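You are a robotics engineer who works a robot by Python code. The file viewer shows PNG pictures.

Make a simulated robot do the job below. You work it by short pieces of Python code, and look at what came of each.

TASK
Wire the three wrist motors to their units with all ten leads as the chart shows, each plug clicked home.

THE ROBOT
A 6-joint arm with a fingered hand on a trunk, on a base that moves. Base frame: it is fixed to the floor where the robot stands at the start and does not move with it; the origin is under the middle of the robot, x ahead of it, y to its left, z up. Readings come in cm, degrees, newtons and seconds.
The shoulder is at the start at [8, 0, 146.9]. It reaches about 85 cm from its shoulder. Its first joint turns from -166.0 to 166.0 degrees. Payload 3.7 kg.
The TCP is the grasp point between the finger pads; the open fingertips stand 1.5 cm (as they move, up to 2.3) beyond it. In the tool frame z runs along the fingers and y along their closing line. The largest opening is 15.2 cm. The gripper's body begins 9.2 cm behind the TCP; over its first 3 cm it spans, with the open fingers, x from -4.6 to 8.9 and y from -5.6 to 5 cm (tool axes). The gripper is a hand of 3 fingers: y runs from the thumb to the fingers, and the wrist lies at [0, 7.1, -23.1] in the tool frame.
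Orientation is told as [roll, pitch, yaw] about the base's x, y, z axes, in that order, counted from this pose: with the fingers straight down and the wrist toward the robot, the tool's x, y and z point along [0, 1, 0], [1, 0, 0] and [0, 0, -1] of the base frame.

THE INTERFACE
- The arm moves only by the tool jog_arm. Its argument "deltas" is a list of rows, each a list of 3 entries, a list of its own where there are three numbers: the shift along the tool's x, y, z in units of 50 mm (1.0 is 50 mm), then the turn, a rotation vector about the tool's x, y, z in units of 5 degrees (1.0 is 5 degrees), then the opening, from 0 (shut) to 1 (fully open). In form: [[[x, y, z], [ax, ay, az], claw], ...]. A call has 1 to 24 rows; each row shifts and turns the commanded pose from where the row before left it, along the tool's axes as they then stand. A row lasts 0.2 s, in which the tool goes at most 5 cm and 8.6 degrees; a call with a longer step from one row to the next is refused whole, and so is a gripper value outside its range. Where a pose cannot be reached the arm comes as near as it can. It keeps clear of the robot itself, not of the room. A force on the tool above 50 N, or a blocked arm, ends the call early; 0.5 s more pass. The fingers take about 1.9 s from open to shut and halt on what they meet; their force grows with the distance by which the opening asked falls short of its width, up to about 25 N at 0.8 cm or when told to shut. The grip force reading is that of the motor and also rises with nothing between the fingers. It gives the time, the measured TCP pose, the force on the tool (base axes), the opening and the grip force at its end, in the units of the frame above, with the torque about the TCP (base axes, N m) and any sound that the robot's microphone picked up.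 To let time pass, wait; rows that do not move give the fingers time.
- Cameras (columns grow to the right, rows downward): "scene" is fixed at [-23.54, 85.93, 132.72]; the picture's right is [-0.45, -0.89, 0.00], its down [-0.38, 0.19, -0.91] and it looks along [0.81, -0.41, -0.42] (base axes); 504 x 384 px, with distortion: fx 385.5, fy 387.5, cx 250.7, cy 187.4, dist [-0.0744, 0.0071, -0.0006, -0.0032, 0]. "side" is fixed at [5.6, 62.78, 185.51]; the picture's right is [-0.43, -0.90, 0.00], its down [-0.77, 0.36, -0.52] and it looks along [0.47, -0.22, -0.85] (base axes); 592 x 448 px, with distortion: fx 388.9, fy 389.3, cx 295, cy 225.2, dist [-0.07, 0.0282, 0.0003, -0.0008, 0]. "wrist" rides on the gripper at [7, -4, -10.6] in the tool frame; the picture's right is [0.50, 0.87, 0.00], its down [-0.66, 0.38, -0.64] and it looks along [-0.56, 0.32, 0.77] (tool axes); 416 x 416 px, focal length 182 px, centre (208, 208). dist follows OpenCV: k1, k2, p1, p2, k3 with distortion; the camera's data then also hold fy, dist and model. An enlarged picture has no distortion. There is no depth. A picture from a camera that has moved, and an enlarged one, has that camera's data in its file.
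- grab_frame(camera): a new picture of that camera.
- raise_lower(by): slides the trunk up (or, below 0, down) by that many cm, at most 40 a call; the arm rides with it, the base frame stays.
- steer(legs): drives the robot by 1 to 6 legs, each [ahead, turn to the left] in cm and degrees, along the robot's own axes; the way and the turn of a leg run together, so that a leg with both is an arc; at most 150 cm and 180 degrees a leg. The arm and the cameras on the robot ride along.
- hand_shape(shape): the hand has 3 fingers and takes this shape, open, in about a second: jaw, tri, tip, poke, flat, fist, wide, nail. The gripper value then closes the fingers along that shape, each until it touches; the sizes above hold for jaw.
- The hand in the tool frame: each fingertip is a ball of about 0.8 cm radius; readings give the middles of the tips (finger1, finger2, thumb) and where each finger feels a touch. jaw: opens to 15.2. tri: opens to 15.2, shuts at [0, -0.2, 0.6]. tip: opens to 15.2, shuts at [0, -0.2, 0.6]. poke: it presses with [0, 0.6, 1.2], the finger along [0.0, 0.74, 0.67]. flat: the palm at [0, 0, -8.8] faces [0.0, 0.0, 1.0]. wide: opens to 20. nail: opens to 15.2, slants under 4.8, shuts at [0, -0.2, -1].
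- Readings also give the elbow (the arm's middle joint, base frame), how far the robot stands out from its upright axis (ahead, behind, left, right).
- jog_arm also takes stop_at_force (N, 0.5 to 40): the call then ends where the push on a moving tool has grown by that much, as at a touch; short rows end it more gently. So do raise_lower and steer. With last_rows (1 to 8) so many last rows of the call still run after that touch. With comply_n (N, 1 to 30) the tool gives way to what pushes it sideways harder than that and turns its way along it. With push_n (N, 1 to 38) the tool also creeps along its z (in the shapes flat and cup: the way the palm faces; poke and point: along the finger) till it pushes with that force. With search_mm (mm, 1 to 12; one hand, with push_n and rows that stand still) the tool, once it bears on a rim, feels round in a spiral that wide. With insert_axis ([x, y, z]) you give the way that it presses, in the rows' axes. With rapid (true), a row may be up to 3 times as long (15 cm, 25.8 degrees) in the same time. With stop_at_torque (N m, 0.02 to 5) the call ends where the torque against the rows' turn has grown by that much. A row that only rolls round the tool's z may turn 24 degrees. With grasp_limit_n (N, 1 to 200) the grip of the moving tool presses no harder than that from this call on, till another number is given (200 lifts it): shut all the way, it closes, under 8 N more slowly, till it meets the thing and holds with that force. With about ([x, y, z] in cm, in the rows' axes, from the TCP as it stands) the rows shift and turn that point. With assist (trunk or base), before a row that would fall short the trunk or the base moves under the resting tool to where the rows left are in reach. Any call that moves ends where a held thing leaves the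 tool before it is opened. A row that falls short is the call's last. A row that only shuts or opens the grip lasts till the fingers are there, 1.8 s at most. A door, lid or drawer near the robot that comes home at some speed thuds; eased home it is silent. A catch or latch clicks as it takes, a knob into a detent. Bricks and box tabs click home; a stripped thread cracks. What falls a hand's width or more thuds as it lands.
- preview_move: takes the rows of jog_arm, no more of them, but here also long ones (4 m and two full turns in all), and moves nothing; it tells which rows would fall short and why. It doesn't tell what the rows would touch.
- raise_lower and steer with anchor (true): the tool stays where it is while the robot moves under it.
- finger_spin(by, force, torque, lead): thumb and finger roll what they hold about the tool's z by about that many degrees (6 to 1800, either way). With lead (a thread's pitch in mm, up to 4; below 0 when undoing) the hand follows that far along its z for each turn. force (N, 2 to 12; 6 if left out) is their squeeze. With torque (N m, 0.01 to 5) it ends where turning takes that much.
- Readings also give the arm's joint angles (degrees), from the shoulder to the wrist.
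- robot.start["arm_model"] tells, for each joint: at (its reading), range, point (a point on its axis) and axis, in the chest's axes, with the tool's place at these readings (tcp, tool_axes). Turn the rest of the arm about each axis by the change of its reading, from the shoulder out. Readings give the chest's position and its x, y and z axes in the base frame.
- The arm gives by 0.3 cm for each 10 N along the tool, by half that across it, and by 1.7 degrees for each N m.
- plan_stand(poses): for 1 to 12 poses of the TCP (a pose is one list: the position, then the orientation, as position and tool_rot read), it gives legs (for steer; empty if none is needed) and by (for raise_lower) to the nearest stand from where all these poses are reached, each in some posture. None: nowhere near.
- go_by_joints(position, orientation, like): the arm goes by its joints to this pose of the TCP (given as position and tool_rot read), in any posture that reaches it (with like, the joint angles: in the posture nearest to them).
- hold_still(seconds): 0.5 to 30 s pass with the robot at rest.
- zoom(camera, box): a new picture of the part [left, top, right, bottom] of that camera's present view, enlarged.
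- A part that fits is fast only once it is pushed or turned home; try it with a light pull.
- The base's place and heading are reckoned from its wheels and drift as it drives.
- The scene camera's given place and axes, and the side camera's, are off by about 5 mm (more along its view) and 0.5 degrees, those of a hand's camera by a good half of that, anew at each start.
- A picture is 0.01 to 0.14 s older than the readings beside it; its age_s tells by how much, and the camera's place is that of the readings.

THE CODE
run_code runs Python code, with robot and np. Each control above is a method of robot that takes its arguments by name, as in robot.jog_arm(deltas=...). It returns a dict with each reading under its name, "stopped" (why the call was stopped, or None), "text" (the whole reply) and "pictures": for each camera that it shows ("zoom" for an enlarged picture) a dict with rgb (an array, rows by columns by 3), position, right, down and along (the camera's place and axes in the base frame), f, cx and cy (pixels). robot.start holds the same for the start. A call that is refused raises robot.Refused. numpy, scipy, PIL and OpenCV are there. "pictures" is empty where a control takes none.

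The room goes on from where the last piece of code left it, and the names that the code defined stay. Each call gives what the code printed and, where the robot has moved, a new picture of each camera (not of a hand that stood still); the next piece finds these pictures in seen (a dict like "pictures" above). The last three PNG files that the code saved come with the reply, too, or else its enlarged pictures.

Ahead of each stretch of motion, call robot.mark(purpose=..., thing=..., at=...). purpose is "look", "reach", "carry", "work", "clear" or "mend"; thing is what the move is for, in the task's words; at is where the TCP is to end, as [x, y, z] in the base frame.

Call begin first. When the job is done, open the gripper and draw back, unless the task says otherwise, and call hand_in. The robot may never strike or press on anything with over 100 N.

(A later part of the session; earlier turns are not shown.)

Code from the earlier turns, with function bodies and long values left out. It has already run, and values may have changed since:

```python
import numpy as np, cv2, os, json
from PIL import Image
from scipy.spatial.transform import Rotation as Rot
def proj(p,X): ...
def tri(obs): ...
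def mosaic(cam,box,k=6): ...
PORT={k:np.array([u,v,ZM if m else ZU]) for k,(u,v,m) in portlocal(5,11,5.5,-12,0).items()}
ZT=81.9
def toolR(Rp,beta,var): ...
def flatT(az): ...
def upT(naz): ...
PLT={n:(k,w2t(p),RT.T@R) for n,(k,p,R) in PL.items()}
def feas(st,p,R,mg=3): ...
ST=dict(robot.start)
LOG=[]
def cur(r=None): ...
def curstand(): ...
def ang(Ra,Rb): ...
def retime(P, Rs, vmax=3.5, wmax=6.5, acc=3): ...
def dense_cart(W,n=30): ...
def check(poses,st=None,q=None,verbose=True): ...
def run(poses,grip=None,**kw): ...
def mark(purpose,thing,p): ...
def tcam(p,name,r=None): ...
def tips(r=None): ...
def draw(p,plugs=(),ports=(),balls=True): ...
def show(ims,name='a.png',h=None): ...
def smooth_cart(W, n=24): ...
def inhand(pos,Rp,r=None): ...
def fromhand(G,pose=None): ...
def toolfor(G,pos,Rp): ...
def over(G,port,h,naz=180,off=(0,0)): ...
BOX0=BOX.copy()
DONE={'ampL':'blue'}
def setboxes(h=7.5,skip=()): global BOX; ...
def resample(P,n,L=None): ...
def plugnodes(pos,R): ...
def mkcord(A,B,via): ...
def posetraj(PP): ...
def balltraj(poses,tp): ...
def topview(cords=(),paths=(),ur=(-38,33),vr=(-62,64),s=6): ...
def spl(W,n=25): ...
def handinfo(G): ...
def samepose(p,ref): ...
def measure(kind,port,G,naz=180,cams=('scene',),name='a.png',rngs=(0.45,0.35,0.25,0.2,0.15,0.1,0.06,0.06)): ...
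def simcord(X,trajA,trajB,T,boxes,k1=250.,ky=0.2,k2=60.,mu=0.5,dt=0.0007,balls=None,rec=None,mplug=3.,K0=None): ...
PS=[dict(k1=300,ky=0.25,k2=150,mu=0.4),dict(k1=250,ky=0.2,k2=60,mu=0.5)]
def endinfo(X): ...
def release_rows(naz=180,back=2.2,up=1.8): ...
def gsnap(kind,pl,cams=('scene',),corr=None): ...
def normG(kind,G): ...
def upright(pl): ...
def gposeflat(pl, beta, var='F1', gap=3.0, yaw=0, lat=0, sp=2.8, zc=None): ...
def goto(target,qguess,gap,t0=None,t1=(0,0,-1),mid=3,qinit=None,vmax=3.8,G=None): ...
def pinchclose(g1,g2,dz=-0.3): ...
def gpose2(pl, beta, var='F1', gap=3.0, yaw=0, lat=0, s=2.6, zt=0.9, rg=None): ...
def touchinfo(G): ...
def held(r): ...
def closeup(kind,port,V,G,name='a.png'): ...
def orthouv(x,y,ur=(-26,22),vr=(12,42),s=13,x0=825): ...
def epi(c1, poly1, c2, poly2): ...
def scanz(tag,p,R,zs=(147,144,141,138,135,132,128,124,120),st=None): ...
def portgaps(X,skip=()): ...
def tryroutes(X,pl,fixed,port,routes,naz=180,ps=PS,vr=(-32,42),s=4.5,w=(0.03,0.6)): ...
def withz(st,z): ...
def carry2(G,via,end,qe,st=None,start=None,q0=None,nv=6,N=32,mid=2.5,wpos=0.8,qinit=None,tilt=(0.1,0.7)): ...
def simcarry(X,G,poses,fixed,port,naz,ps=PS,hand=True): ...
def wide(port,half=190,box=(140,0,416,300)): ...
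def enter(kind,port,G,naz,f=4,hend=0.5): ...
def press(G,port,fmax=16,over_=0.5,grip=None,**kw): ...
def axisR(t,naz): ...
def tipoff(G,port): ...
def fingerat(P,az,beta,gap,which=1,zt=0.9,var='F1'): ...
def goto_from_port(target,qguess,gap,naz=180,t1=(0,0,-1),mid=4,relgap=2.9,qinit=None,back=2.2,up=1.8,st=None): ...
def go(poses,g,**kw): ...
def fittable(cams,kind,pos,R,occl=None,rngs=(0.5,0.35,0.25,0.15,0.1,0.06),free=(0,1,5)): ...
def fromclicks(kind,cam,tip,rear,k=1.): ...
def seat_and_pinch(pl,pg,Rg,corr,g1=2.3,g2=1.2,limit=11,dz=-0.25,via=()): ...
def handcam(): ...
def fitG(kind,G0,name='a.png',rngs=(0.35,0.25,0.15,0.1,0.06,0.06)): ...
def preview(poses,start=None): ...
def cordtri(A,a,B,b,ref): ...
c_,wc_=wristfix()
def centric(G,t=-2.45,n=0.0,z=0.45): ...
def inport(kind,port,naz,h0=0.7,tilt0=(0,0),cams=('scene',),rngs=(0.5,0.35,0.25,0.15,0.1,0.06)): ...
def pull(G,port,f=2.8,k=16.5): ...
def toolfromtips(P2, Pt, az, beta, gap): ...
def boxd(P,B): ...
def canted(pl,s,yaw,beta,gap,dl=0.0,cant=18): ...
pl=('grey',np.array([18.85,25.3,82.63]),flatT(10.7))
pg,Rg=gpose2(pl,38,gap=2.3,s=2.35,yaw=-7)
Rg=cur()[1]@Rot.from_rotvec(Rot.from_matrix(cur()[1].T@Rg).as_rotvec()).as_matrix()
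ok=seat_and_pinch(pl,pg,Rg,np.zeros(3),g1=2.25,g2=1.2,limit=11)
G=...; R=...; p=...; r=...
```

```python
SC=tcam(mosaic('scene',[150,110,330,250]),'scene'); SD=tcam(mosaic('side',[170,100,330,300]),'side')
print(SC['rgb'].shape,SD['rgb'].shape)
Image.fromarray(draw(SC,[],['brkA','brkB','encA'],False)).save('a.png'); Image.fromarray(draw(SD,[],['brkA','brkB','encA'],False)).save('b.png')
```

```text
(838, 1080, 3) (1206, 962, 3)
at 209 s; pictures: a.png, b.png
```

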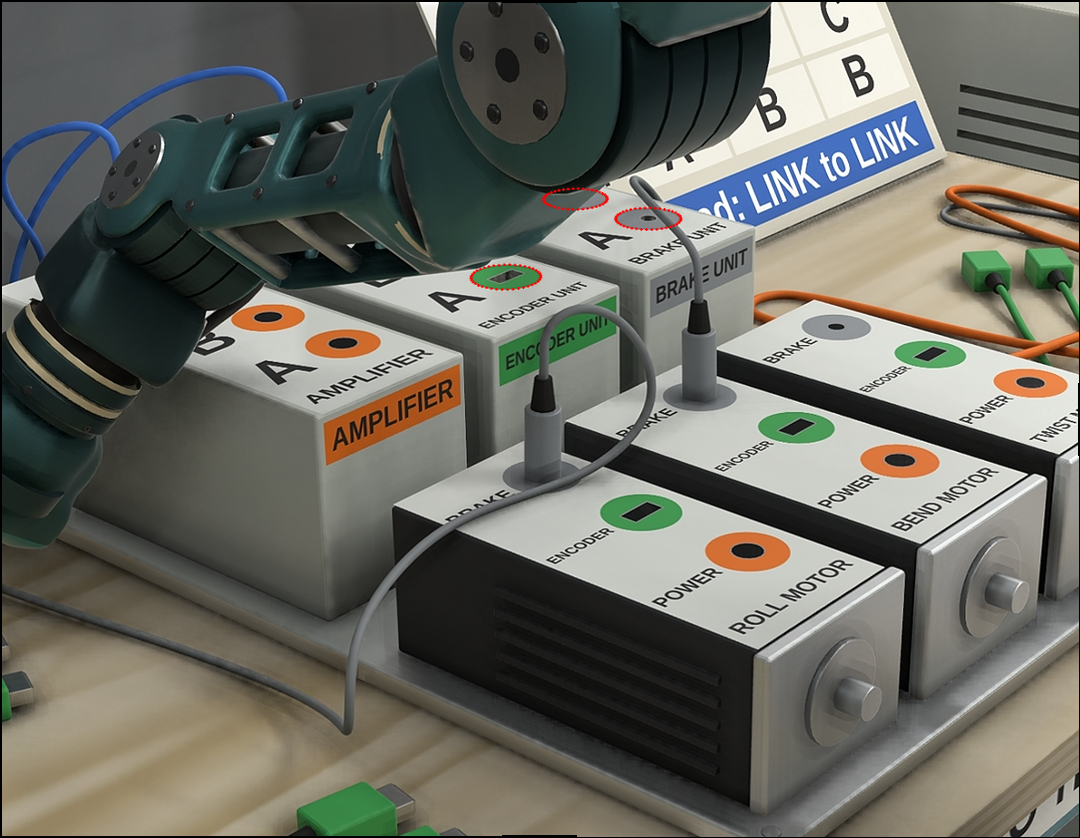

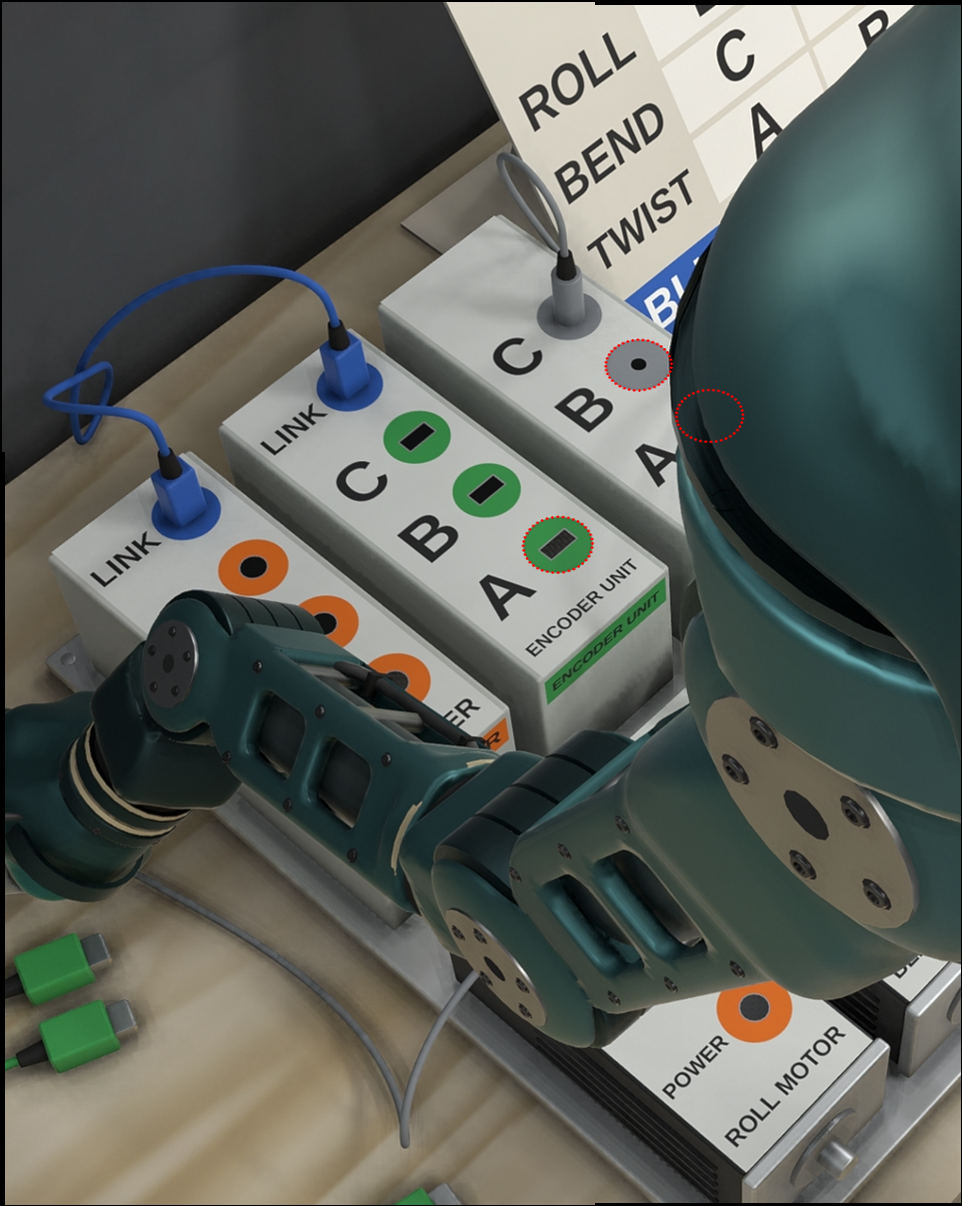

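```python
im=draw(wc_,[],['brkA','brkB','brkC','bendB','twistB'],False); print(im.shape)
Image.fromarray(cv2.resize(im[130:480,0:400],None,fx=2.5,fy=2.5,interpolation=cv2.INTER_CUBIC)).save('a.png')
```

```text
(519, 832, 3)
at 209 s; pictures: a.png
```

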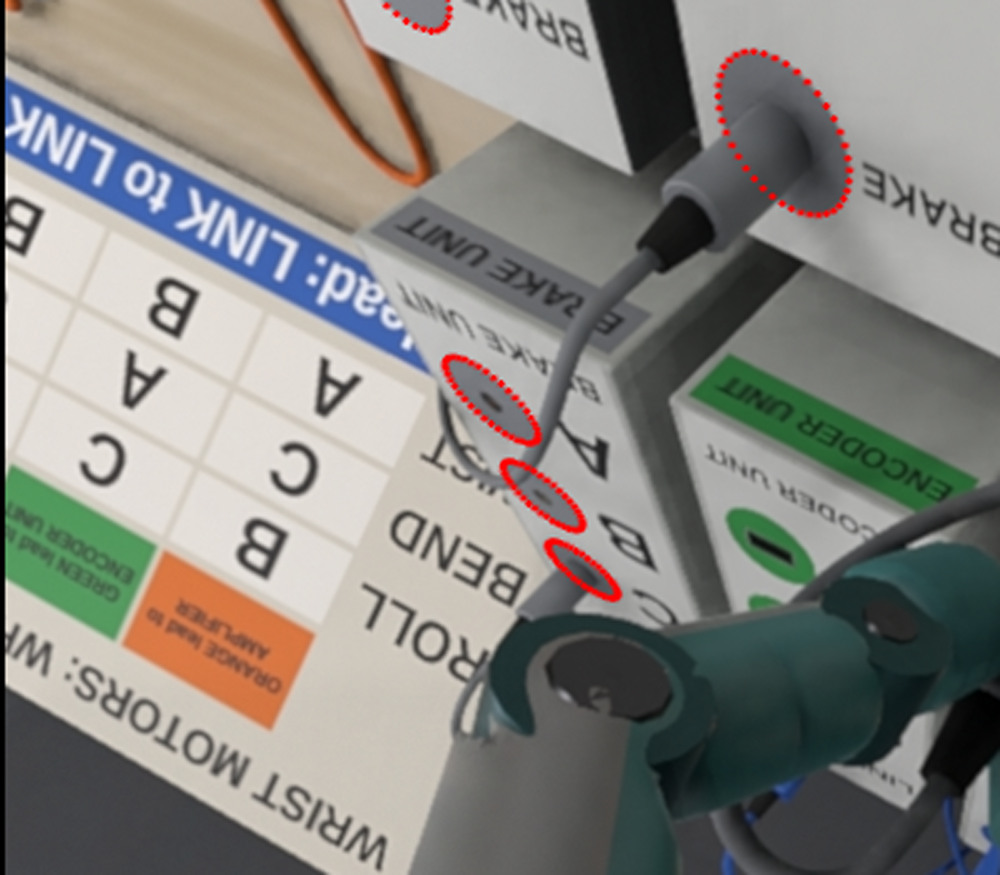

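```python
b=np.array([(648,257),(610,295),(580,335),(560,385),(545,435),(528,470),(503,483),(475,472),(455,445),(445,415),(443,395)])/2.5+[0,130]
a=np.array([(700,300),(699,275),(695,255),(684,238),(672,222),(660,206),(650,191),(642,181),(635,178),(632,184),(637,195),(645,205)])
Wk=wc_; S1=SC
D2=spl(b,30); D1=spl(a.astype(float),30)
# match from the wrist trace, monotone
E=np.array([[tri([(S1,x),(Wk,y)])[1][0] for x in D1[::3]] for y in D2[::6]]); print(E.shape)
C=E.copy(); 
for i in range(1,len(C)): C[i]+=np.minimum.accumulate(C[i-1])
j=len(D1[::3])-1; path=[]
for i in range(len(C)-1,-1,-1): j=int(np.argmin(C[i,:j+1])); path.append(j)
path=path[::-1]; YB=np.array([tri([(S1,D1[::3][j]),(Wk,y)])[0] for j,y in zip(path,D2[::6])])
for i in range(0,len(YB),2): print(path[i],YB[i].round(1),round(E[i,path[i]],2))
```

```text
(51, 111)
1 [-12.1   0.2  94.8] 0.0
5 [-12.    0.1  95.1] 0.01
10 [-12.1   0.2  95.6] 0.01
14 [-12.    0.1  95.9] 0.01
19 [-12.    0.2  96.4] 0.01
23 [-11.8   0.1  96.6] 0.0
27 [-11.5  -0.1  96.8] 0.0
31 [-11.2  -0.2  97. ] 0.01
36 [-10.7  -0.4  97.1] 0.01
40 [-10.4  -0.6  97.3] 0.02
45 [-10.   -0.7  97.5] 0.01
50 [-9.6 -0.8 97.7] 0.0
55 [-9.2 -1.  97.9] 0.01
59 [-8.8 -1.1 98.1] 0.02
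64 [-8.3 -1.4 98.2] 0.0
69 [-7.6 -1.9 98.2] 0.01
74 [-6.7 -2.8 98.1] 0.01
78 [-5.4 -4.  97.8] 0.01
82 [-3.6 -5.9 97.1] 0.0
87 [-1.2 -8.5 95.9] 0.0
88 [  0.6 -10.6  95. ] 0.0
91 [  2.9 -13.2  93.7] 0.01
94 [  4.9 -15.7  92.4] 0.0
98 [  6.4 -17.7  91.2] 0.0
103 [  7.  -18.8  90.5] 0.01
108 [  7.2 -19.5  89.9] 0.0
at 209 s; pictures: none, as the robot has not moved
```

```python
def match(c1,p1,c2,p2,k=6):
    D1=spl(np.array(p1,float),12); D2=spl(np.array(p2,float),k)
    E=np.array([[tri([(c1,x),(c2,y)])[1][0] for x in D1] for y in D2]); C=E.copy()
    for i in range(1,len(C)): C[i]+=np.minimum.accumulate(C[i-1])
    j=len(D1)-1; path=[]
    for i in range(len(C)-1,-1,-1): j=int(np.argmin(C[i,:j+1])); path.append(j)
    return np.array([tri([(c1,D1[j]),(c2,y)])[0] for j,y in zip(path[::-1],D2)])
o=match(SC,[(450,527),(410,556),(375,600),(355,650),(349,700),(346,731),(333,716),(290,690),(220,665),(140,637),(60,608),(5,590)],SD,[(475,975),(440,1020),(415,1075),(406,1120),(405,1143),(400,1105),(385,1060),(350,1015),(300,975),(240,935),(180,897),(143,876)],k=1)
print(o.round(1).tolist())
via=[(-12,10.8,96.6),(-12.1,9.0,98.2),(-12.6,6.7,97.0),(-13,5.8,94),(-13.3,7.3,91.3),(-13.2,10.5,90.2),(-12.7,14,90.15),(-12.5,17.5,89.8)]+[tuple(x) for x in o[[2,3,5,7,9]]]
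held_=fromhand(G); Xy,L=mkcord((PORT['rollB'],upT(180)),held_,via); print(L)
def dc(c,X,im=None,col=(255,0,0)):
    im=np.ascontiguousarray(c['rgb']).copy() if im is None else im
    for x in proj(c,X): cv2.circle(im,(int(x[0]),int(x[1])),3,col,-1)
    return im
show([dc(SC,YB,dc(SC,Xy),(255,255,0)),dc(SD,YB,dc(SD,Xy),(255,255,0))],h=760)
```

```text
[[-12.6, 18.3, 89.9], [-12.8, 20.7, 89.5], [-13.4, 22.9, 88.8], [-14.7, 24.8, 88.5], [-15.4, 25.6, 88.8], [-10.9, 22.9, 83.2], [-8.2, 22.1, 82.6], [-5.0, 21.8, 82.2], [-1.9, 22.0, 82.0], [1.3, 22.5, 82.0], [4.4, 23.1, 82.2], [6.9, 23.6, 82.3]]
65.45422365758051
at 209 s; pictures: a.png
```

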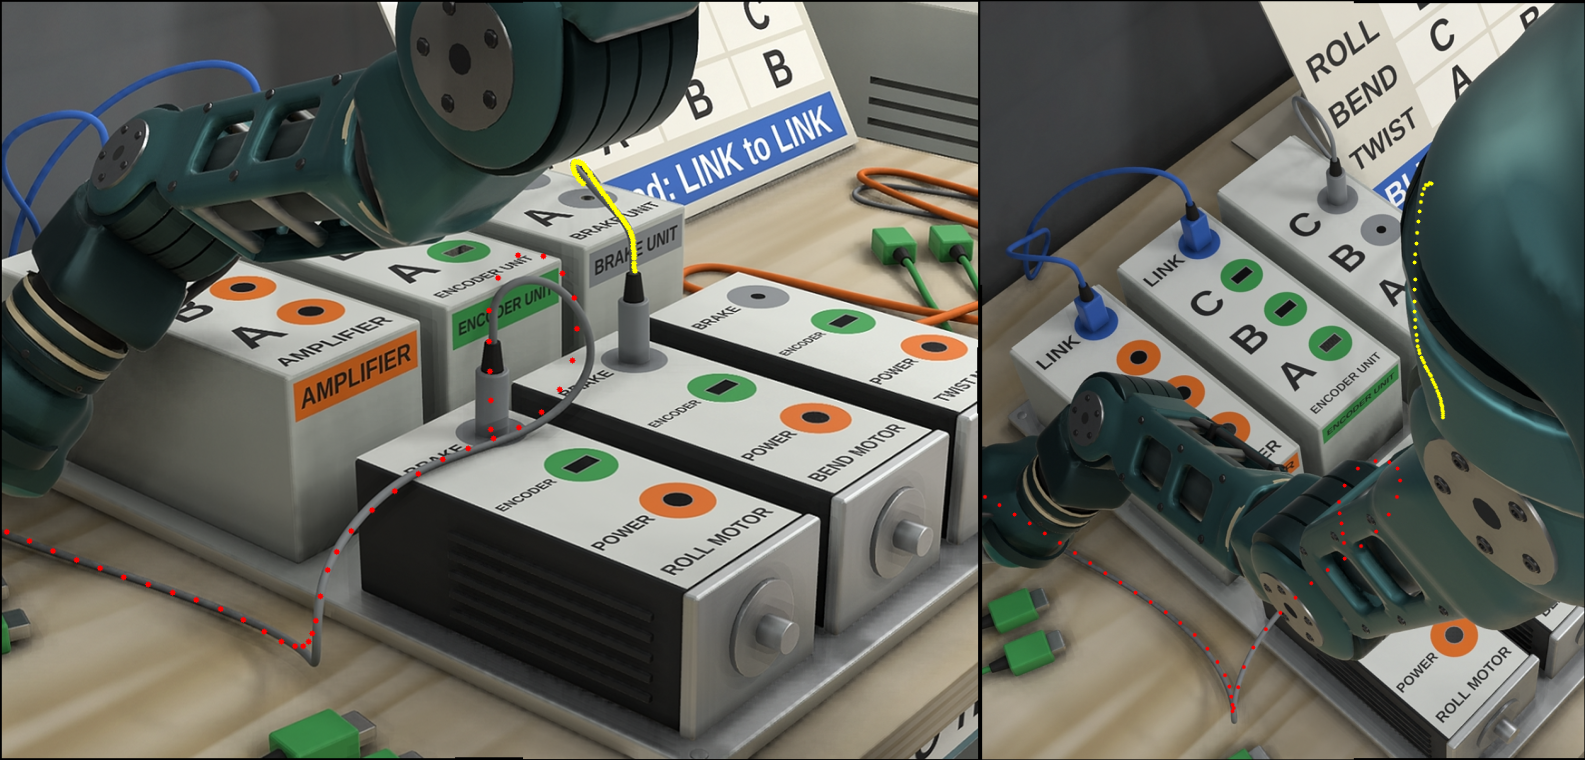

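```python
st=curstand(); setboxes(h=8)
for naz in(135,150,165,180,195,210,225):
    print(naz,[[q.round().astype(int).tolist() for q in feas(st,*over(G,'brkA',h,naz,off=o_),mg=2) if abs(q[0])<120 and q[1]>-30] for h,o_ in((2.5,(-1.5,-1.3)),(0,(0,0)))])
def cordboxes(skip=()):
    B=[BOX0[0],BOX0[1],BOX0[2]]+list(BOX0[4:])
    for n in DONE:
        P=PORT[n]; h=3.2 if n in skip else 4.6; r=0.65 if DONE[n]=='grey' else 0.85
        B.append([P[0]-r,P[0]+r,P[1]-r,P[1]+r,P[2],P[2]+h])
    B.append([10.5,26,-58,-15,81,100])
    return np.array(B,float)
Xy=Xy[::-1].copy() if np.linalg.norm(Xy[0]-PORT['rollB'])<3 else Xy
plh=('grey',*fromhand(G))
routes=[[(10,24,92),(0,17,100),(-3,3,101)],[(8,25,90),(-4,20,98),(-7,6,103),(-4,-8,101)],[(14,22,94),(8,10,102),(3,-3,102)],[(8,25,90),(-4,20,98),(-7,6,103),(-6,-12,102),(-3,-20,100)]]
tryroutes(Xy,plh,'rollB','brkA',routes,naz=180,vr=(-28,36),s=6)
```

```text
135 [[[76, 1, 107, -40, -58, -94]], [[72, 2, 101, -45, -57, -86]]]
150 [[[85, 1, 107, -17, -47, -119]], [[81, 1, 102, -23, -43, -112], [81, 1, 102, 157, 43, 68]]]
165 [[[94, 4, 104, 12, -46, -150]], [[90, 3, 99, 9, -40, -147]]]
180 [[[100, 9, 97, -145, 53, 4]], [[97, 8, 93, -145, 47, 4]]]
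195 [[[104, 16, 87, 50, -63, 166]], [[101, 15, 83, 50, -57, 164]]]
210 [[[105, 25, 73, 58, -73, 152]], [[102, 25, 68, 59, -68, 149]]]
225 [[[104, 36, 53, 62, -81, 137]], [[102, 36, 48, 63, -77, 133]]]
40 [{'ampA': (1.4, 0.3), 'encB': (0.7, 2.9), 'rollE': (1.9, 1.3)}, {'ampA': (1.6, -0.2), 'encA': (1.3, 1.2)}]
41 [{'ampA': (0.1, 0.3), 'encB': (1.4, 2.6), 'rollE': (1.3, 1.1)}, {'encA': (1.4, 0.9)}]
40 [{'ampA': (0.1, 1.1), 'encA': (1.8, 4.5), 'rollE': (1.6, 1.7)}, {'ampA': (0.8, 0.2), 'encA': (1.9, 0.9)}]
43 [{'rollE': (1.9, 1.7)}, {'rollE': (2.3, 3.6)}]
at 209 s; pictures: a.png
```

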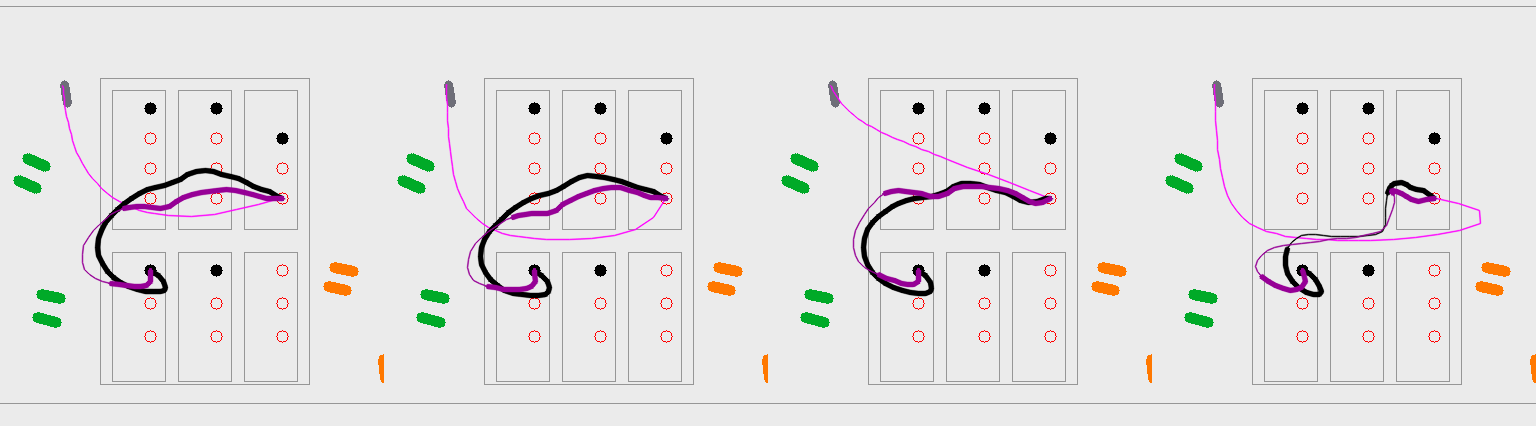

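```python
import time
STATIC={'Y2':resample(YB,28)[0]}
PS3=PS+[dict(k1=220,ky=0.3,k2=100,mu=0.7)]
def simcarry(X,G,poses,fixed,port,naz,ps=PS3,hand=True,tail=None,start=None,verbose=True):
    full=[start or cur()]+list(poses)+(tail or [over(G,port,h,naz) for h in(1.5,0.7,0)]); pf=None if fixed is None else (lambda t,a=plugnodes(PORT[fixed],upT(180)):a)
    S=np.vstack([np.c_[x,np.full(len(x),0.3)] for x in STATIC.values()]) if STATIC else np.zeros((0,4)); bt=balltraj(full,ST['fingertips'])
    o=[simcord(X,posetraj([fromhand(G,x) for x in full]),pf,len(full)*0.2+0.6,cordboxes([fixed]),balls=lambda t:np.vstack([bt(t),S]),**p) for p in ps]
    if verbose: print('   gaps',[portgaps(x,[port]) for x in o],[endinfo(x) for x in o] if fixed is None else '')
    return o
def tv(o,poses,G,vr=(-28,36),s=6,ur=(-38,33)):
    return topview([((90,90,255),x) for x in STATIC.values()]+[(c_,x) for c_,x in zip([(0,0,0),(150,0,150),(0,150,150)],o)],[[fromhand(G,x)[0] for x in poses]],vr=vr,s=s,ur=ur)
t0=time.time(); cand={}; ims=[]; setboxes(h=9)
for key,naz,qe,via in[('a',150,[85,1,107,-17,-47,-119],[(16,26,88),(4,25,94),(-7,16,101),(-9,2,103),(-7,-11,101)]),('b',150,[85,1,107,-17,-47,-119],[(16,26,88),(4,25,94),(-7,16,101),(-9,2,103),(-8,-12,102),(-5,-18,100)]),('c',135,[76,1,107,-40,-58,-94],[(16,26,88),(4,25,94),(-7,16,101),(-9,2,103),(-8,-12,102),(-5,-17,100)])]:
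    end=over(G,'brkA',3.0,naz,off=(-1.6,-1.4)); D=carry2(G,via,end,qe); poses=retime(*D,vmax=4.3,wmax=8,acc=3); c=check(poses); cand[key]=(poses,c,naz)
    print(key,'minq2',c['Q'][:,1].min().round(),[fromhand(G,x)[0].round().astype(int).tolist() for x in poses[::3]])
    o=simcarry(Xy,G,poses,'rollB','brkA',naz,tail=[over(G,'brkA',1.4,naz,off=(-1.6,-1.4))]+[over(G,'brkA',h,naz) for h in(1.4,0.7,0)]); ims.append(tv(o,poses,G)); print(time.time()-t0)
show(ims)
```

```text
rows 27 margins [ 70.  55.   5. 121.   5.  52.] hand 2.0 arm 3.4 maxdq 12 end [  85.    1.  108.  -16.  -48. -120.]
a minq2 -11.0 [[19, 26, 83], [18, 26, 85], [17, 27, 87], [13, 26, 90], [6, 25, 94], [-3, 22, 98], [-8, 11, 102], [-9, -2, 103], [-4, -12, 98]]
   gaps [{'ampA': (1.5, 0.4), 'encB': (0.1, 1.1), 'rollE': (1.6, 1.2)}, {'encA': (2.0, 0.6), 'rollE': (2.0, 3.1)}, {'encA': (0.3, 2.5), 'rollE': (0.2, 2.2)}] 
37.672197341918945
  rows 28 margins [ 70.  59.   5. 121.   5.  52.] hand 2.1 arm 3.5 maxdq 13 end [  85.    1.  108.  -16.  -48. -120.]
b minq2 -7.0 [[19, 26, 83], [18, 26, 86], [15, 27, 89], [10, 26, 92], [4, 25, 95], [-4, 20, 100], [-9, 8, 102], [-9, -5, 103], [-5, -16, 100], [-2, -12, 96]]
   gaps [{'ampA': (0.8, 0.3), 'encC': (0.7, 0.4), 'rollE': (1.6, 0.9)}, {'rollE': (2.0, 3.5)}, {'encA': (0.2, 4.6), 'rollE': (0.7, 2.4)}] 
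81.0671443939209
  rows 27 margins [ 87.  50.   5. 107.   5.  77.] hand 2.2 arm 3.6 maxdq 10 end [ 76.   2. 108. -39. -59. -95.]
c minq2 -16.0 [[19, 26, 83], [17, 26, 86], [14, 26, 89], [7, 26, 93], [-2, 22, 97], [-7, 12, 101], [-9, 0, 103], [-7, -13, 102], [-2, -14, 97]]
   gaps [{'rollE': (0.8, 2.1)}, {'rollE': (2.2, 3.3)}, {'rollE': (0.6, 2.8)}] 
124.71495866775513
at 209 s; pictures: a.png
```

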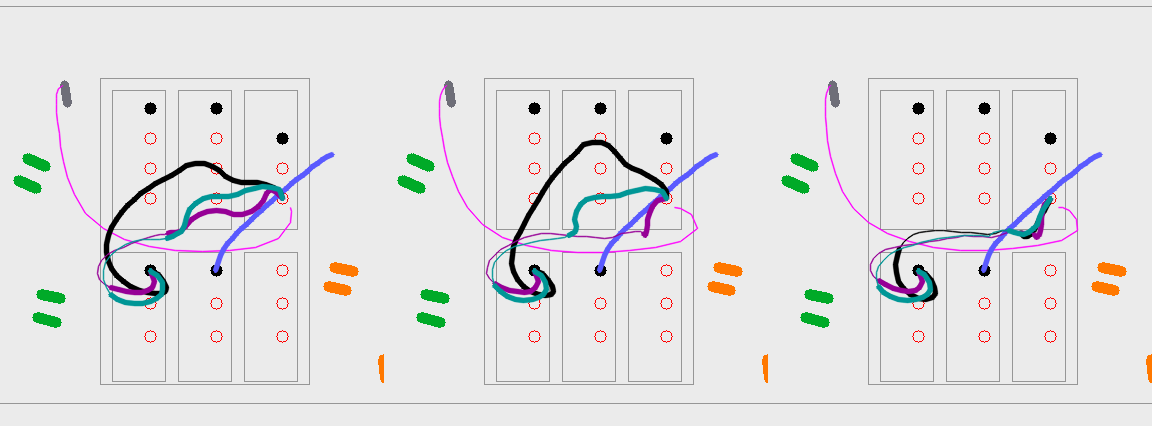

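```python
poses,c,naz=cand['c']
ok=preview(poses[:24]); 
if ok:
    mark('carry','grey ROLL lead plug to brake unit port A',poses[-1][0])
    r=run(poses[:3])
    if held(r) and preview(poses[3:]):
        r=run(poses[3:]); print(r['fingertips'])
        if held(r):
            G,V=measure('grey','brkA',G,naz); G=normG('grey',G); handinfo(G); touchinfo(G); a=np.array(Image.open('a.png')); Cb,Wb=wide('brkA',box=(60,40,380,340)); b=np.array(Image.open('a.png')); Image.fromarray(a).save('b.png')
```

```text
preview: every row is in reach
t=210.2 tcp [16.08 25.46 85.87] F [ 0.1  0.7 -0.4] gap 1.69 ff 4.9 q [ 40  16  65  30 -61  20] zc 143.42 | touch: [-, [-1.1, 0.21, 0.49], [-0.31, -0.94, 0.62]] ; joints allow a turn about the tool's z of: [110.0, -220.0]
   left [-0.13  0.06  0.18] 0.27
   preview: every row is in reach
t=215.5 tcp [ -2.51 -11.74  98.16] F [-0.2  0.6 -0.3] gap 1.27 ff 3.0 q [ 76   1 108 -39 -59 -95] zc 143.42 | touch: [-, [-1.01, 0.16, 0.66], [-0.29, -1.09, 0.67]] ; joints allow a turn about the tool's z of: [100.0, -40.0]
   left [ 0.09  0.01 -0.04] 0.22
[[0.73, 0.42, 0.37], [-1.27, 0.76, 0.76], [-0.01, -1.63, 0.61]]
at 216 s; pictures: scene, wrist, side
```

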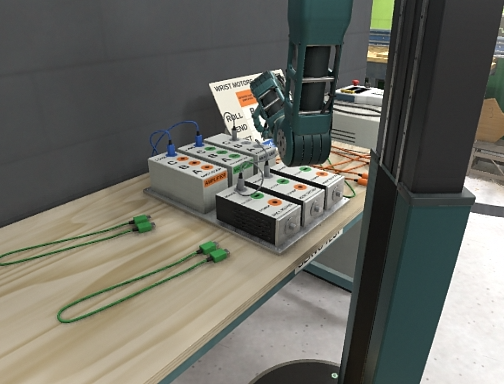

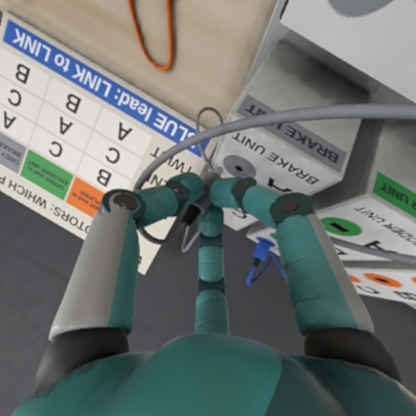

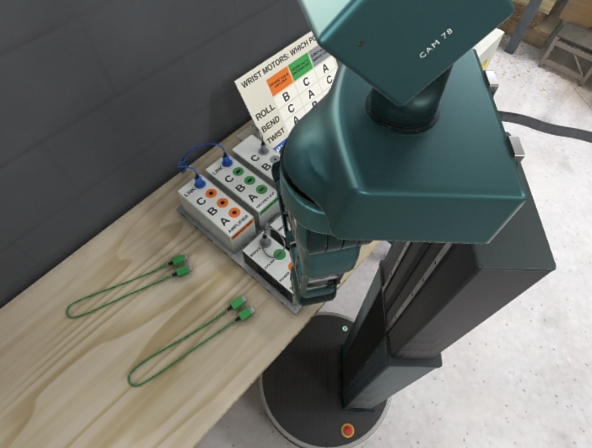

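```python
PLT.pop('Y1b',None)
G,V=measure('grey','brkA',G,naz); G=normG('grey',G); handinfo(G); touchinfo(G); a=np.array(Image.open('a.png')); Cb,Wb=wide('brkA',box=(100,60,380,320)); Image.fromarray(a).save('b.png')
```

```text
cam fix [ 0.07 -0.19 -0.1  -0.08 -0.3   0.04] res 0.003 n 98
  fit moved [-0.33 -0.1   0.13] [ 4.1 -4.1 -7.4] res 0.007
  true-reading [ 0.1  -0.18 -0.04] plug-port [-1.27 -1.43  2.88] tilt/yaw [-0.  -6.3  7.4]
  tips in plug frame [[0.09, 1.67, -1.73], [-1.22, 0.22, -2.37], [1.48, 0.11, -2.4]] beta 35
  touches in plug frame [None, [-0.57, 0.19, -2.46], [0.87, 0.13, -2.37]]
at 216 s; pictures: a.png, b.png
```

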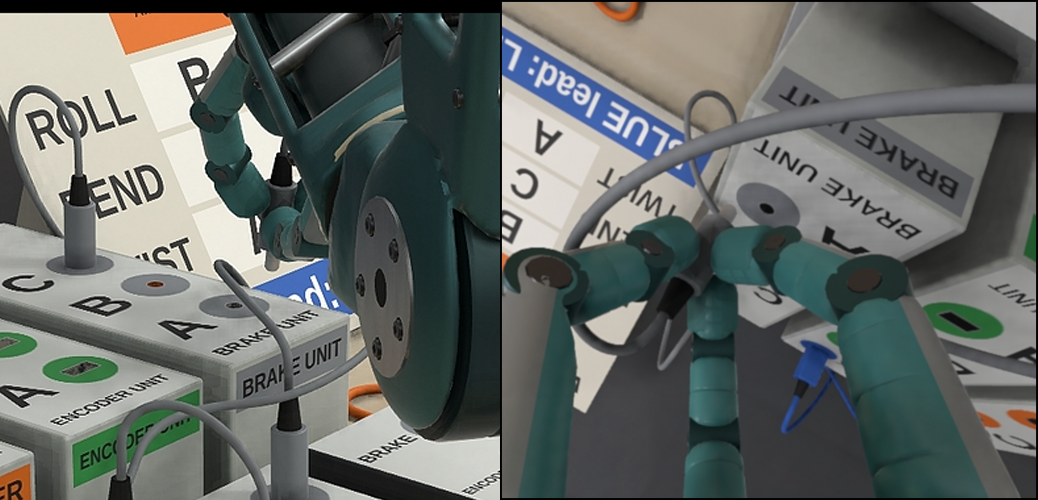

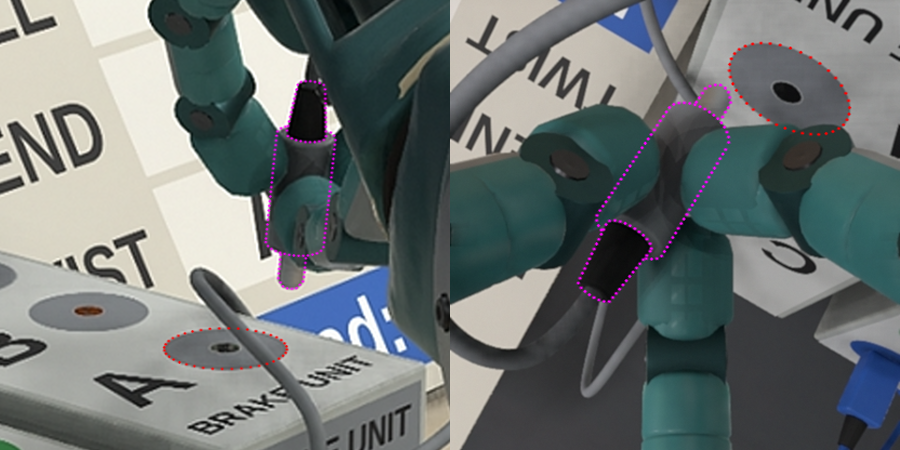

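```python
Wc=samepose(Wb,V['wrist']); kw=Wb['rgb'].shape[0]/500
b=(np.array([(1035,366),(990,358),(947,349),(880,325),(800,280),(740,235),(703,197),(692,170),(688,140),(690,100)])-[500,0])*kw
a=np.array([(290,395),(288,365),(281,340),(268,320),(252,298),(238,278),(226,264),(218,262),(220,272),(230,286)])
o=match(Cb,a,Wc,b,k=2); print(o.round(1).tolist())
show([dc(Cb,YB[::2]),dc(Wc,YB[::2])],h=560)
```

```text
[[-6.9, -3.1, 97.5], [-6.5, -3.4, 97.5], [-6.1, -3.7, 97.5], [-5.7, -4.0, 97.5], [-5.2, -4.5, 97.5], [-4.6, -5.0, 97.4], [-3.8, -5.6, 97.2], [-3.0, -6.4, 96.9], [-2.2, -7.3, 96.5], [-1.1, -8.4, 95.9], [-0.2, -9.6, 95.3], [0.9, -10.9, 94.6], [1.9, -12.4, 93.7], [2.8, -13.8, 92.8], [3.5, -15.1, 91.9], [4.0, -16.1, 91.1], [4.1, -16.8, 90.5], [3.9, -17.2, 90.0], [3.2, -17.2, 89.8]]
at 216 s; pictures: a.png
```

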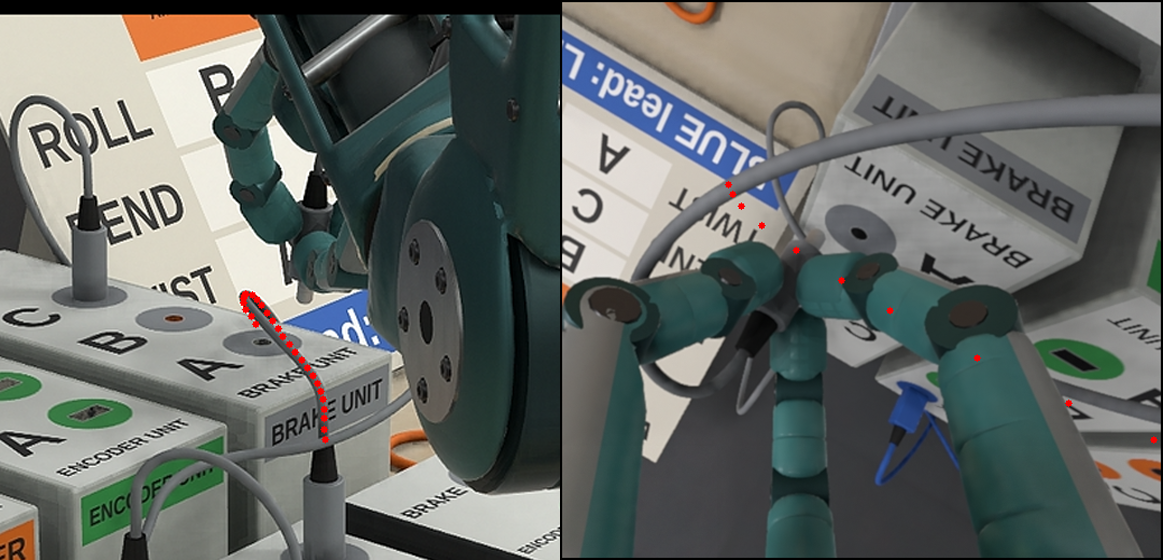

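```python
STATIC['Y2']=resample(np.vstack([YB[:28],o[1:]]),28)[0]
W=[cur(),over(G,'brkA',1.9,naz,off=(-1.2,-1.2)),over(G,'brkA',1.48,naz,off=(-0.6,-0.6)),over(G,'brkA',1.45,naz)]
poses=retime(*smooth_cart(W),vmax=0.8,wmax=4,acc=1.5); check(poses)
r=run(poses); G,V=measure('grey','brkA',G,naz); G=normG('grey',G); handinfo(G); touchinfo(G); print(tipoff(G,'brkA').round(2))
```

```text
rows 5 margins [ 89.  68.  40. 116.  47.  77.] hand 5.2 arm 8.9 maxdq 4 end [ 69.   5. 102. -48. -68. -90.]
t=217.0 tcp [ -1.01 -10.27  96.8 ] F [ 0.4 -0.3 -0.6] gap 1.29 ff 3.5 q [ 69   5 102 -48 -68 -90] zc 143.51 | touch: [-, [-1.01, 0.22, 0.61], [-0.21, -0.99, 0.68]] ; joints allow a turn about the tool's z of: [80.0, -60.0]
   left [0.09 0.03 0.04] 0.17
cam fix [-0.02 -0.08 -0.13 -0.05 -0.28  0.09] res 0.003 n 97
  fit moved [-0.07  0.02 -0.13] [-0.8  0.2 -1. ] res 0.005
  true-reading [ 0.01 -0.06 -0.07] plug-port [-0.03 -0.03  1.47] tilt/yaw [0.5 0.5 0.9]
  tips in plug frame [[0.14, 1.73, -1.65], [-1.21, 0.33, -2.39], [1.52, 0.18, -2.33]] beta 35
  touches in plug frame [None, [-0.57, 0.31, -2.41], [0.87, 0.28, -2.23]]
[-0.04 -0.02  0.32]
at 217 s; pictures: scene, wrist, side, a.png
```

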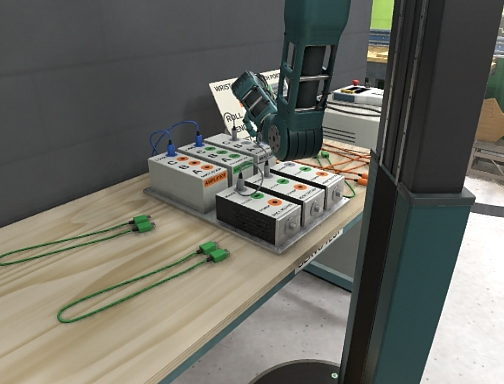

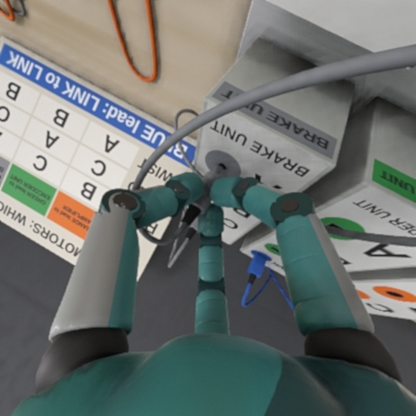

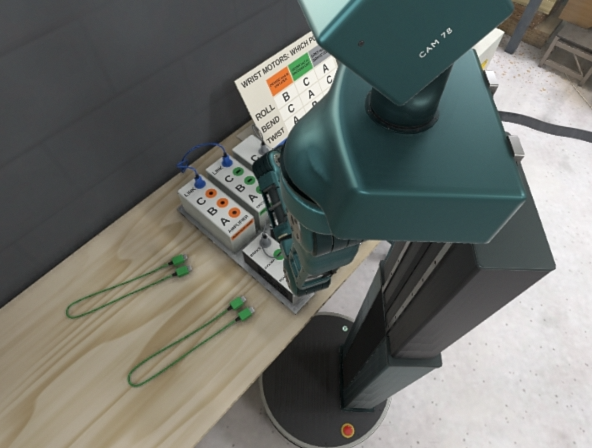

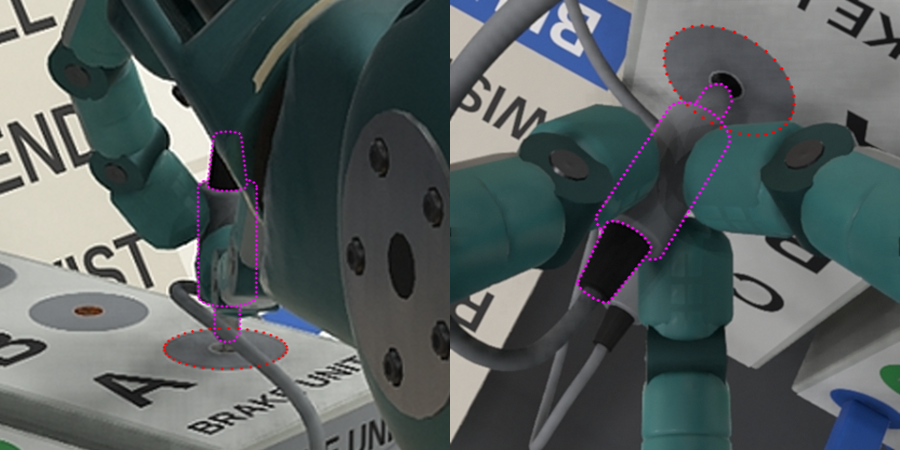

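```python
mark('work','push grey plug into brake unit port A',over(G,'brkA',0,naz)[0])
ok=enter('grey','brkA',G,naz,f=2.2,hend=0.6)
pos,Rp,corr=inport('grey','brkA',naz,h0=0.75); G=normG('grey',inhand(pos-corr,Rp)); handinfo(G); touchinfo(G)
```

```text
t=218.8 tcp [ -0.93 -10.29  96.14] F [-0.1  0.4 -0.4] gap 1.32 ff 2.9 q [ 69   4 101 -48 -66 -89] zc 143.51 | touch: [-, [-1.0, 0.21, 0.52], [-0.28, -0.92, 0.63]] ; joints allow a turn about the tool's z of: [90.0, -50.0] ; stopped in row 6: the force on the tool changed by as much as was asked; the commanded pose now lies on the row's line, as far along as the tool got
   left [-0.07  0.07 -0.23] 0.25
   plug-port [ 0.07 -0.07  0.83]
cam fix [ 0.04 -0.18 -0.16 -0.14 -0.36  0.03] res 0.003 n 91
  h 0.86 tilt [ 0.1 -0. ] off [-0.05  0.02] top leans [-0. -0.] res 0.009 true-reading [ 0.08 -0.19 -0.08]
  tips in plug frame [[0.19, 1.4, -1.53], [-1.16, -0.0, -2.27], [1.57, -0.15, -2.22]] beta 36
  touches in plug frame [None, [-0.51, 0.03, -2.37], [0.82, -0.04, -2.18]]
at 219 s; pictures: scene, wrist, side, a.png
```

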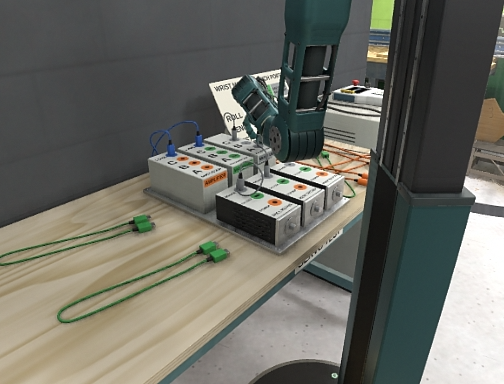

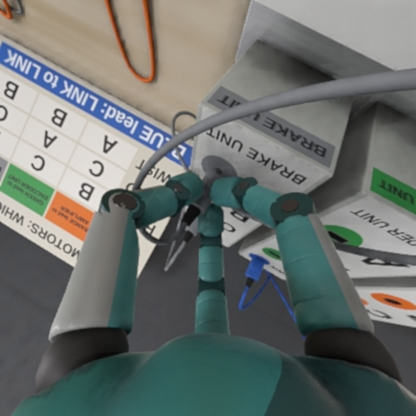

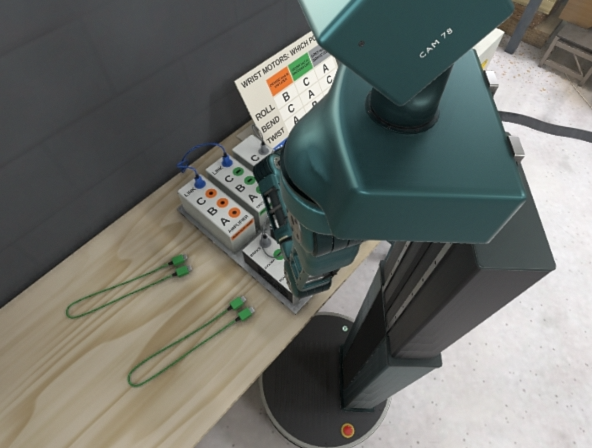

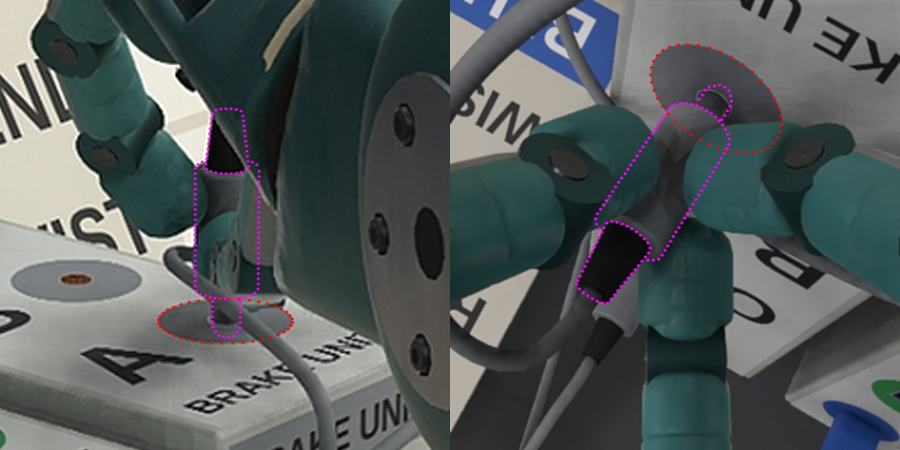

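```python
def press2(G,port,naz,h,grip=0.0,limit=18,over_=0.5,fmax=13,nsh=0.12):
    p,R=cur(); n=upT(naz)[:,1]; tot=h+over_; k=int(np.ceil(tot/0.2))
    poses=[(p+[0,0,-0.03],R),(p+[0,0,-0.06],R)]+[(p+n*nsh*(i+1)/k+[0,0,-0.06-(tot-0.06)*(i+1)/k],R) for i in range(k)]
    r=run(poses,grip=grip/15.2,stop_at_force=fmax,grasp_limit_n=limit); print(r['fingertips']); return 'snap' in r['text']
ok=press2(G,'brkA',naz,0.86)
pos,Rp,corr=inport('grey','brkA',naz,h0=0.0 if ok else 0.5); G=normG('grey',inhand(pos-corr,Rp)); handinfo(G); touchinfo(G)
```

```text
t=221.1 tcp [ -1.01 -10.09  95.21] F [-2.5  3.3  7.1] gap 1.09 ff 17.8 q [ 69   4 100 -50 -64 -86] zc 143.46 | touch: [-, [-0.78, 0.21, 0.96], [-0.37, -0.81, 0.75]] ; joints allow a turn about the tool's z of: [280.0, -50.0]
   left [-0.01 -0.12 -0.43] 0.64
[[-0.11, -0.04, -0.07], [-0.98, 0.53, 0.5], [0.0, -1.26, 0.5]]
cam fix [ 0.14 -0.1  -0.18 -0.16 -0.34  0.05] res 0.003 n 64
  h 0.58 tilt [5.3 4.3] off [-0.03 -0.01] top leans [ 0.08 -0.09] res 0.006 true-reading [ 0.18 -0.11 -0.1 ]
  tips in plug frame [[-0.06, 1.36, -1.62], [-1.02, 0.67, -1.56], [1.02, 0.56, -1.51]] beta 43
  touches in plug frame [None, [-0.67, 0.35, -1.2], [0.43, 0.34, -1.41]]
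at 221 s; pictures: scene, wrist, side, a.png
```

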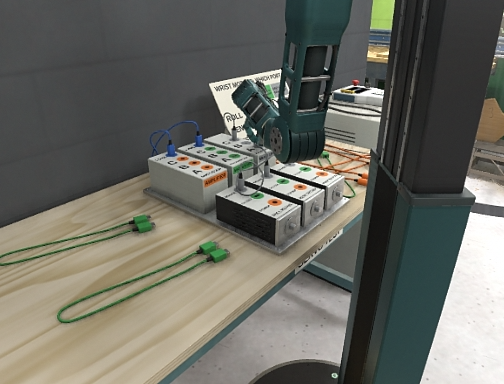

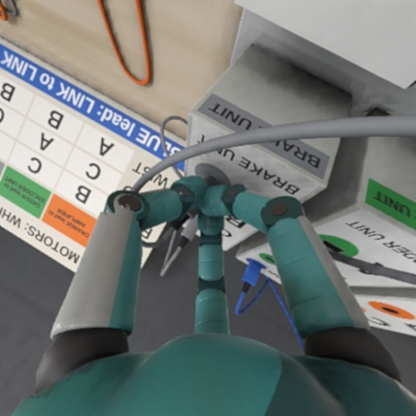

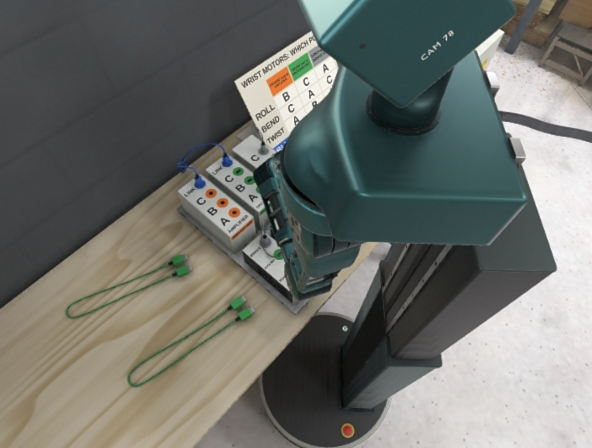

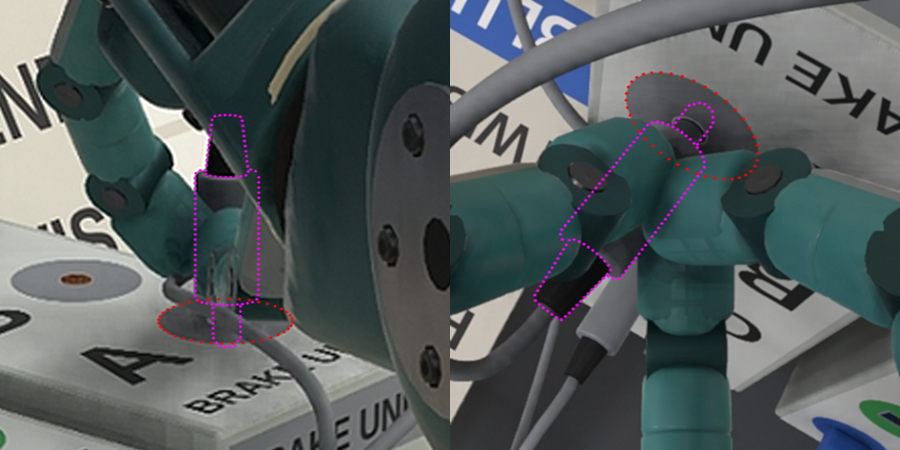

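```python
def Gcentric(beta,t=-2.45,z=0.5,n=0.0):
    Rt,a_,b_=toolR(np.eye(3),beta,'F1'); Rp=Rt.T
    return np.array([0,0,z])-Rp@np.array([0,n,t]),Rp
Gc=Gcentric(16,t=-2.5); Rmid=axisR(Rp[:,2]*0.6+np.array([0,0,-1.])*0.4,naz)
tg=toolfor(Gc,pos-corr,Rmid); p,R=cur(); off=np.array([-0.01,-0.12,-0.43])  # commanded minus measured
print((tg[0]-p).round(2),ang(tg[1],R))
tg2=(tg[0]-off,tg[1]); a=(p-off*0.8,R)
poses=[a,a]+retime(*dense_cart([a,tg2]),vmax=0.6,wmax=6,acc=1.5); check(poses)
mark('mend','grip the grey plug in brake unit port A anew',tg[0])
r=run(poses,grip=3.3/15.2,grasp_limit_n=200)
pos,Rp,corr=inport('grey','brkA',naz,h0=0.6); G=normG('grey',inhand(pos-corr,Rp)); handinfo(G); print(centric(G)[1].round(2))
```

```text
[ 0.89 -0.93  1.33] 24.14048948529213
  rows 7 margins [ 94.  70.  47. 114.  28.  64.] hand 3.9 arm 8.1 maxdq 6 end [  70.   22.   89.  -41.  -87. -108.]
t=223.0 tcp [ -0.2  -11.03  96.58] F [ 0.4  1.5 -0.5] gap 3.42 ff 0.1 q [  70   22   88  -41  -87 -108] zc 143.33 | joints allow a turn about the tool's z of: [50.0, -60.0]
   left [0.08 0.13 0.39] 0.85
cam fix [ 0.02  0.03 -0.23 -0.14 -0.26  0.04] res 0.004 n 147
  h 0.61 tilt [6.5 0.6] off [-0.04 -0.01] top leans [ 0.01 -0.11] res 0.008 true-reading [ 0.06  0.02 -0.19]
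  tips in plug frame [[-0.09, 2.59, -1.56], [-2.19, -1.06, -2.5], [2.02, -0.95, -2.85]] beta 17
[-0.16  0.24 -2.44]
at 223 s; pictures: scene, wrist, side, a.png
```

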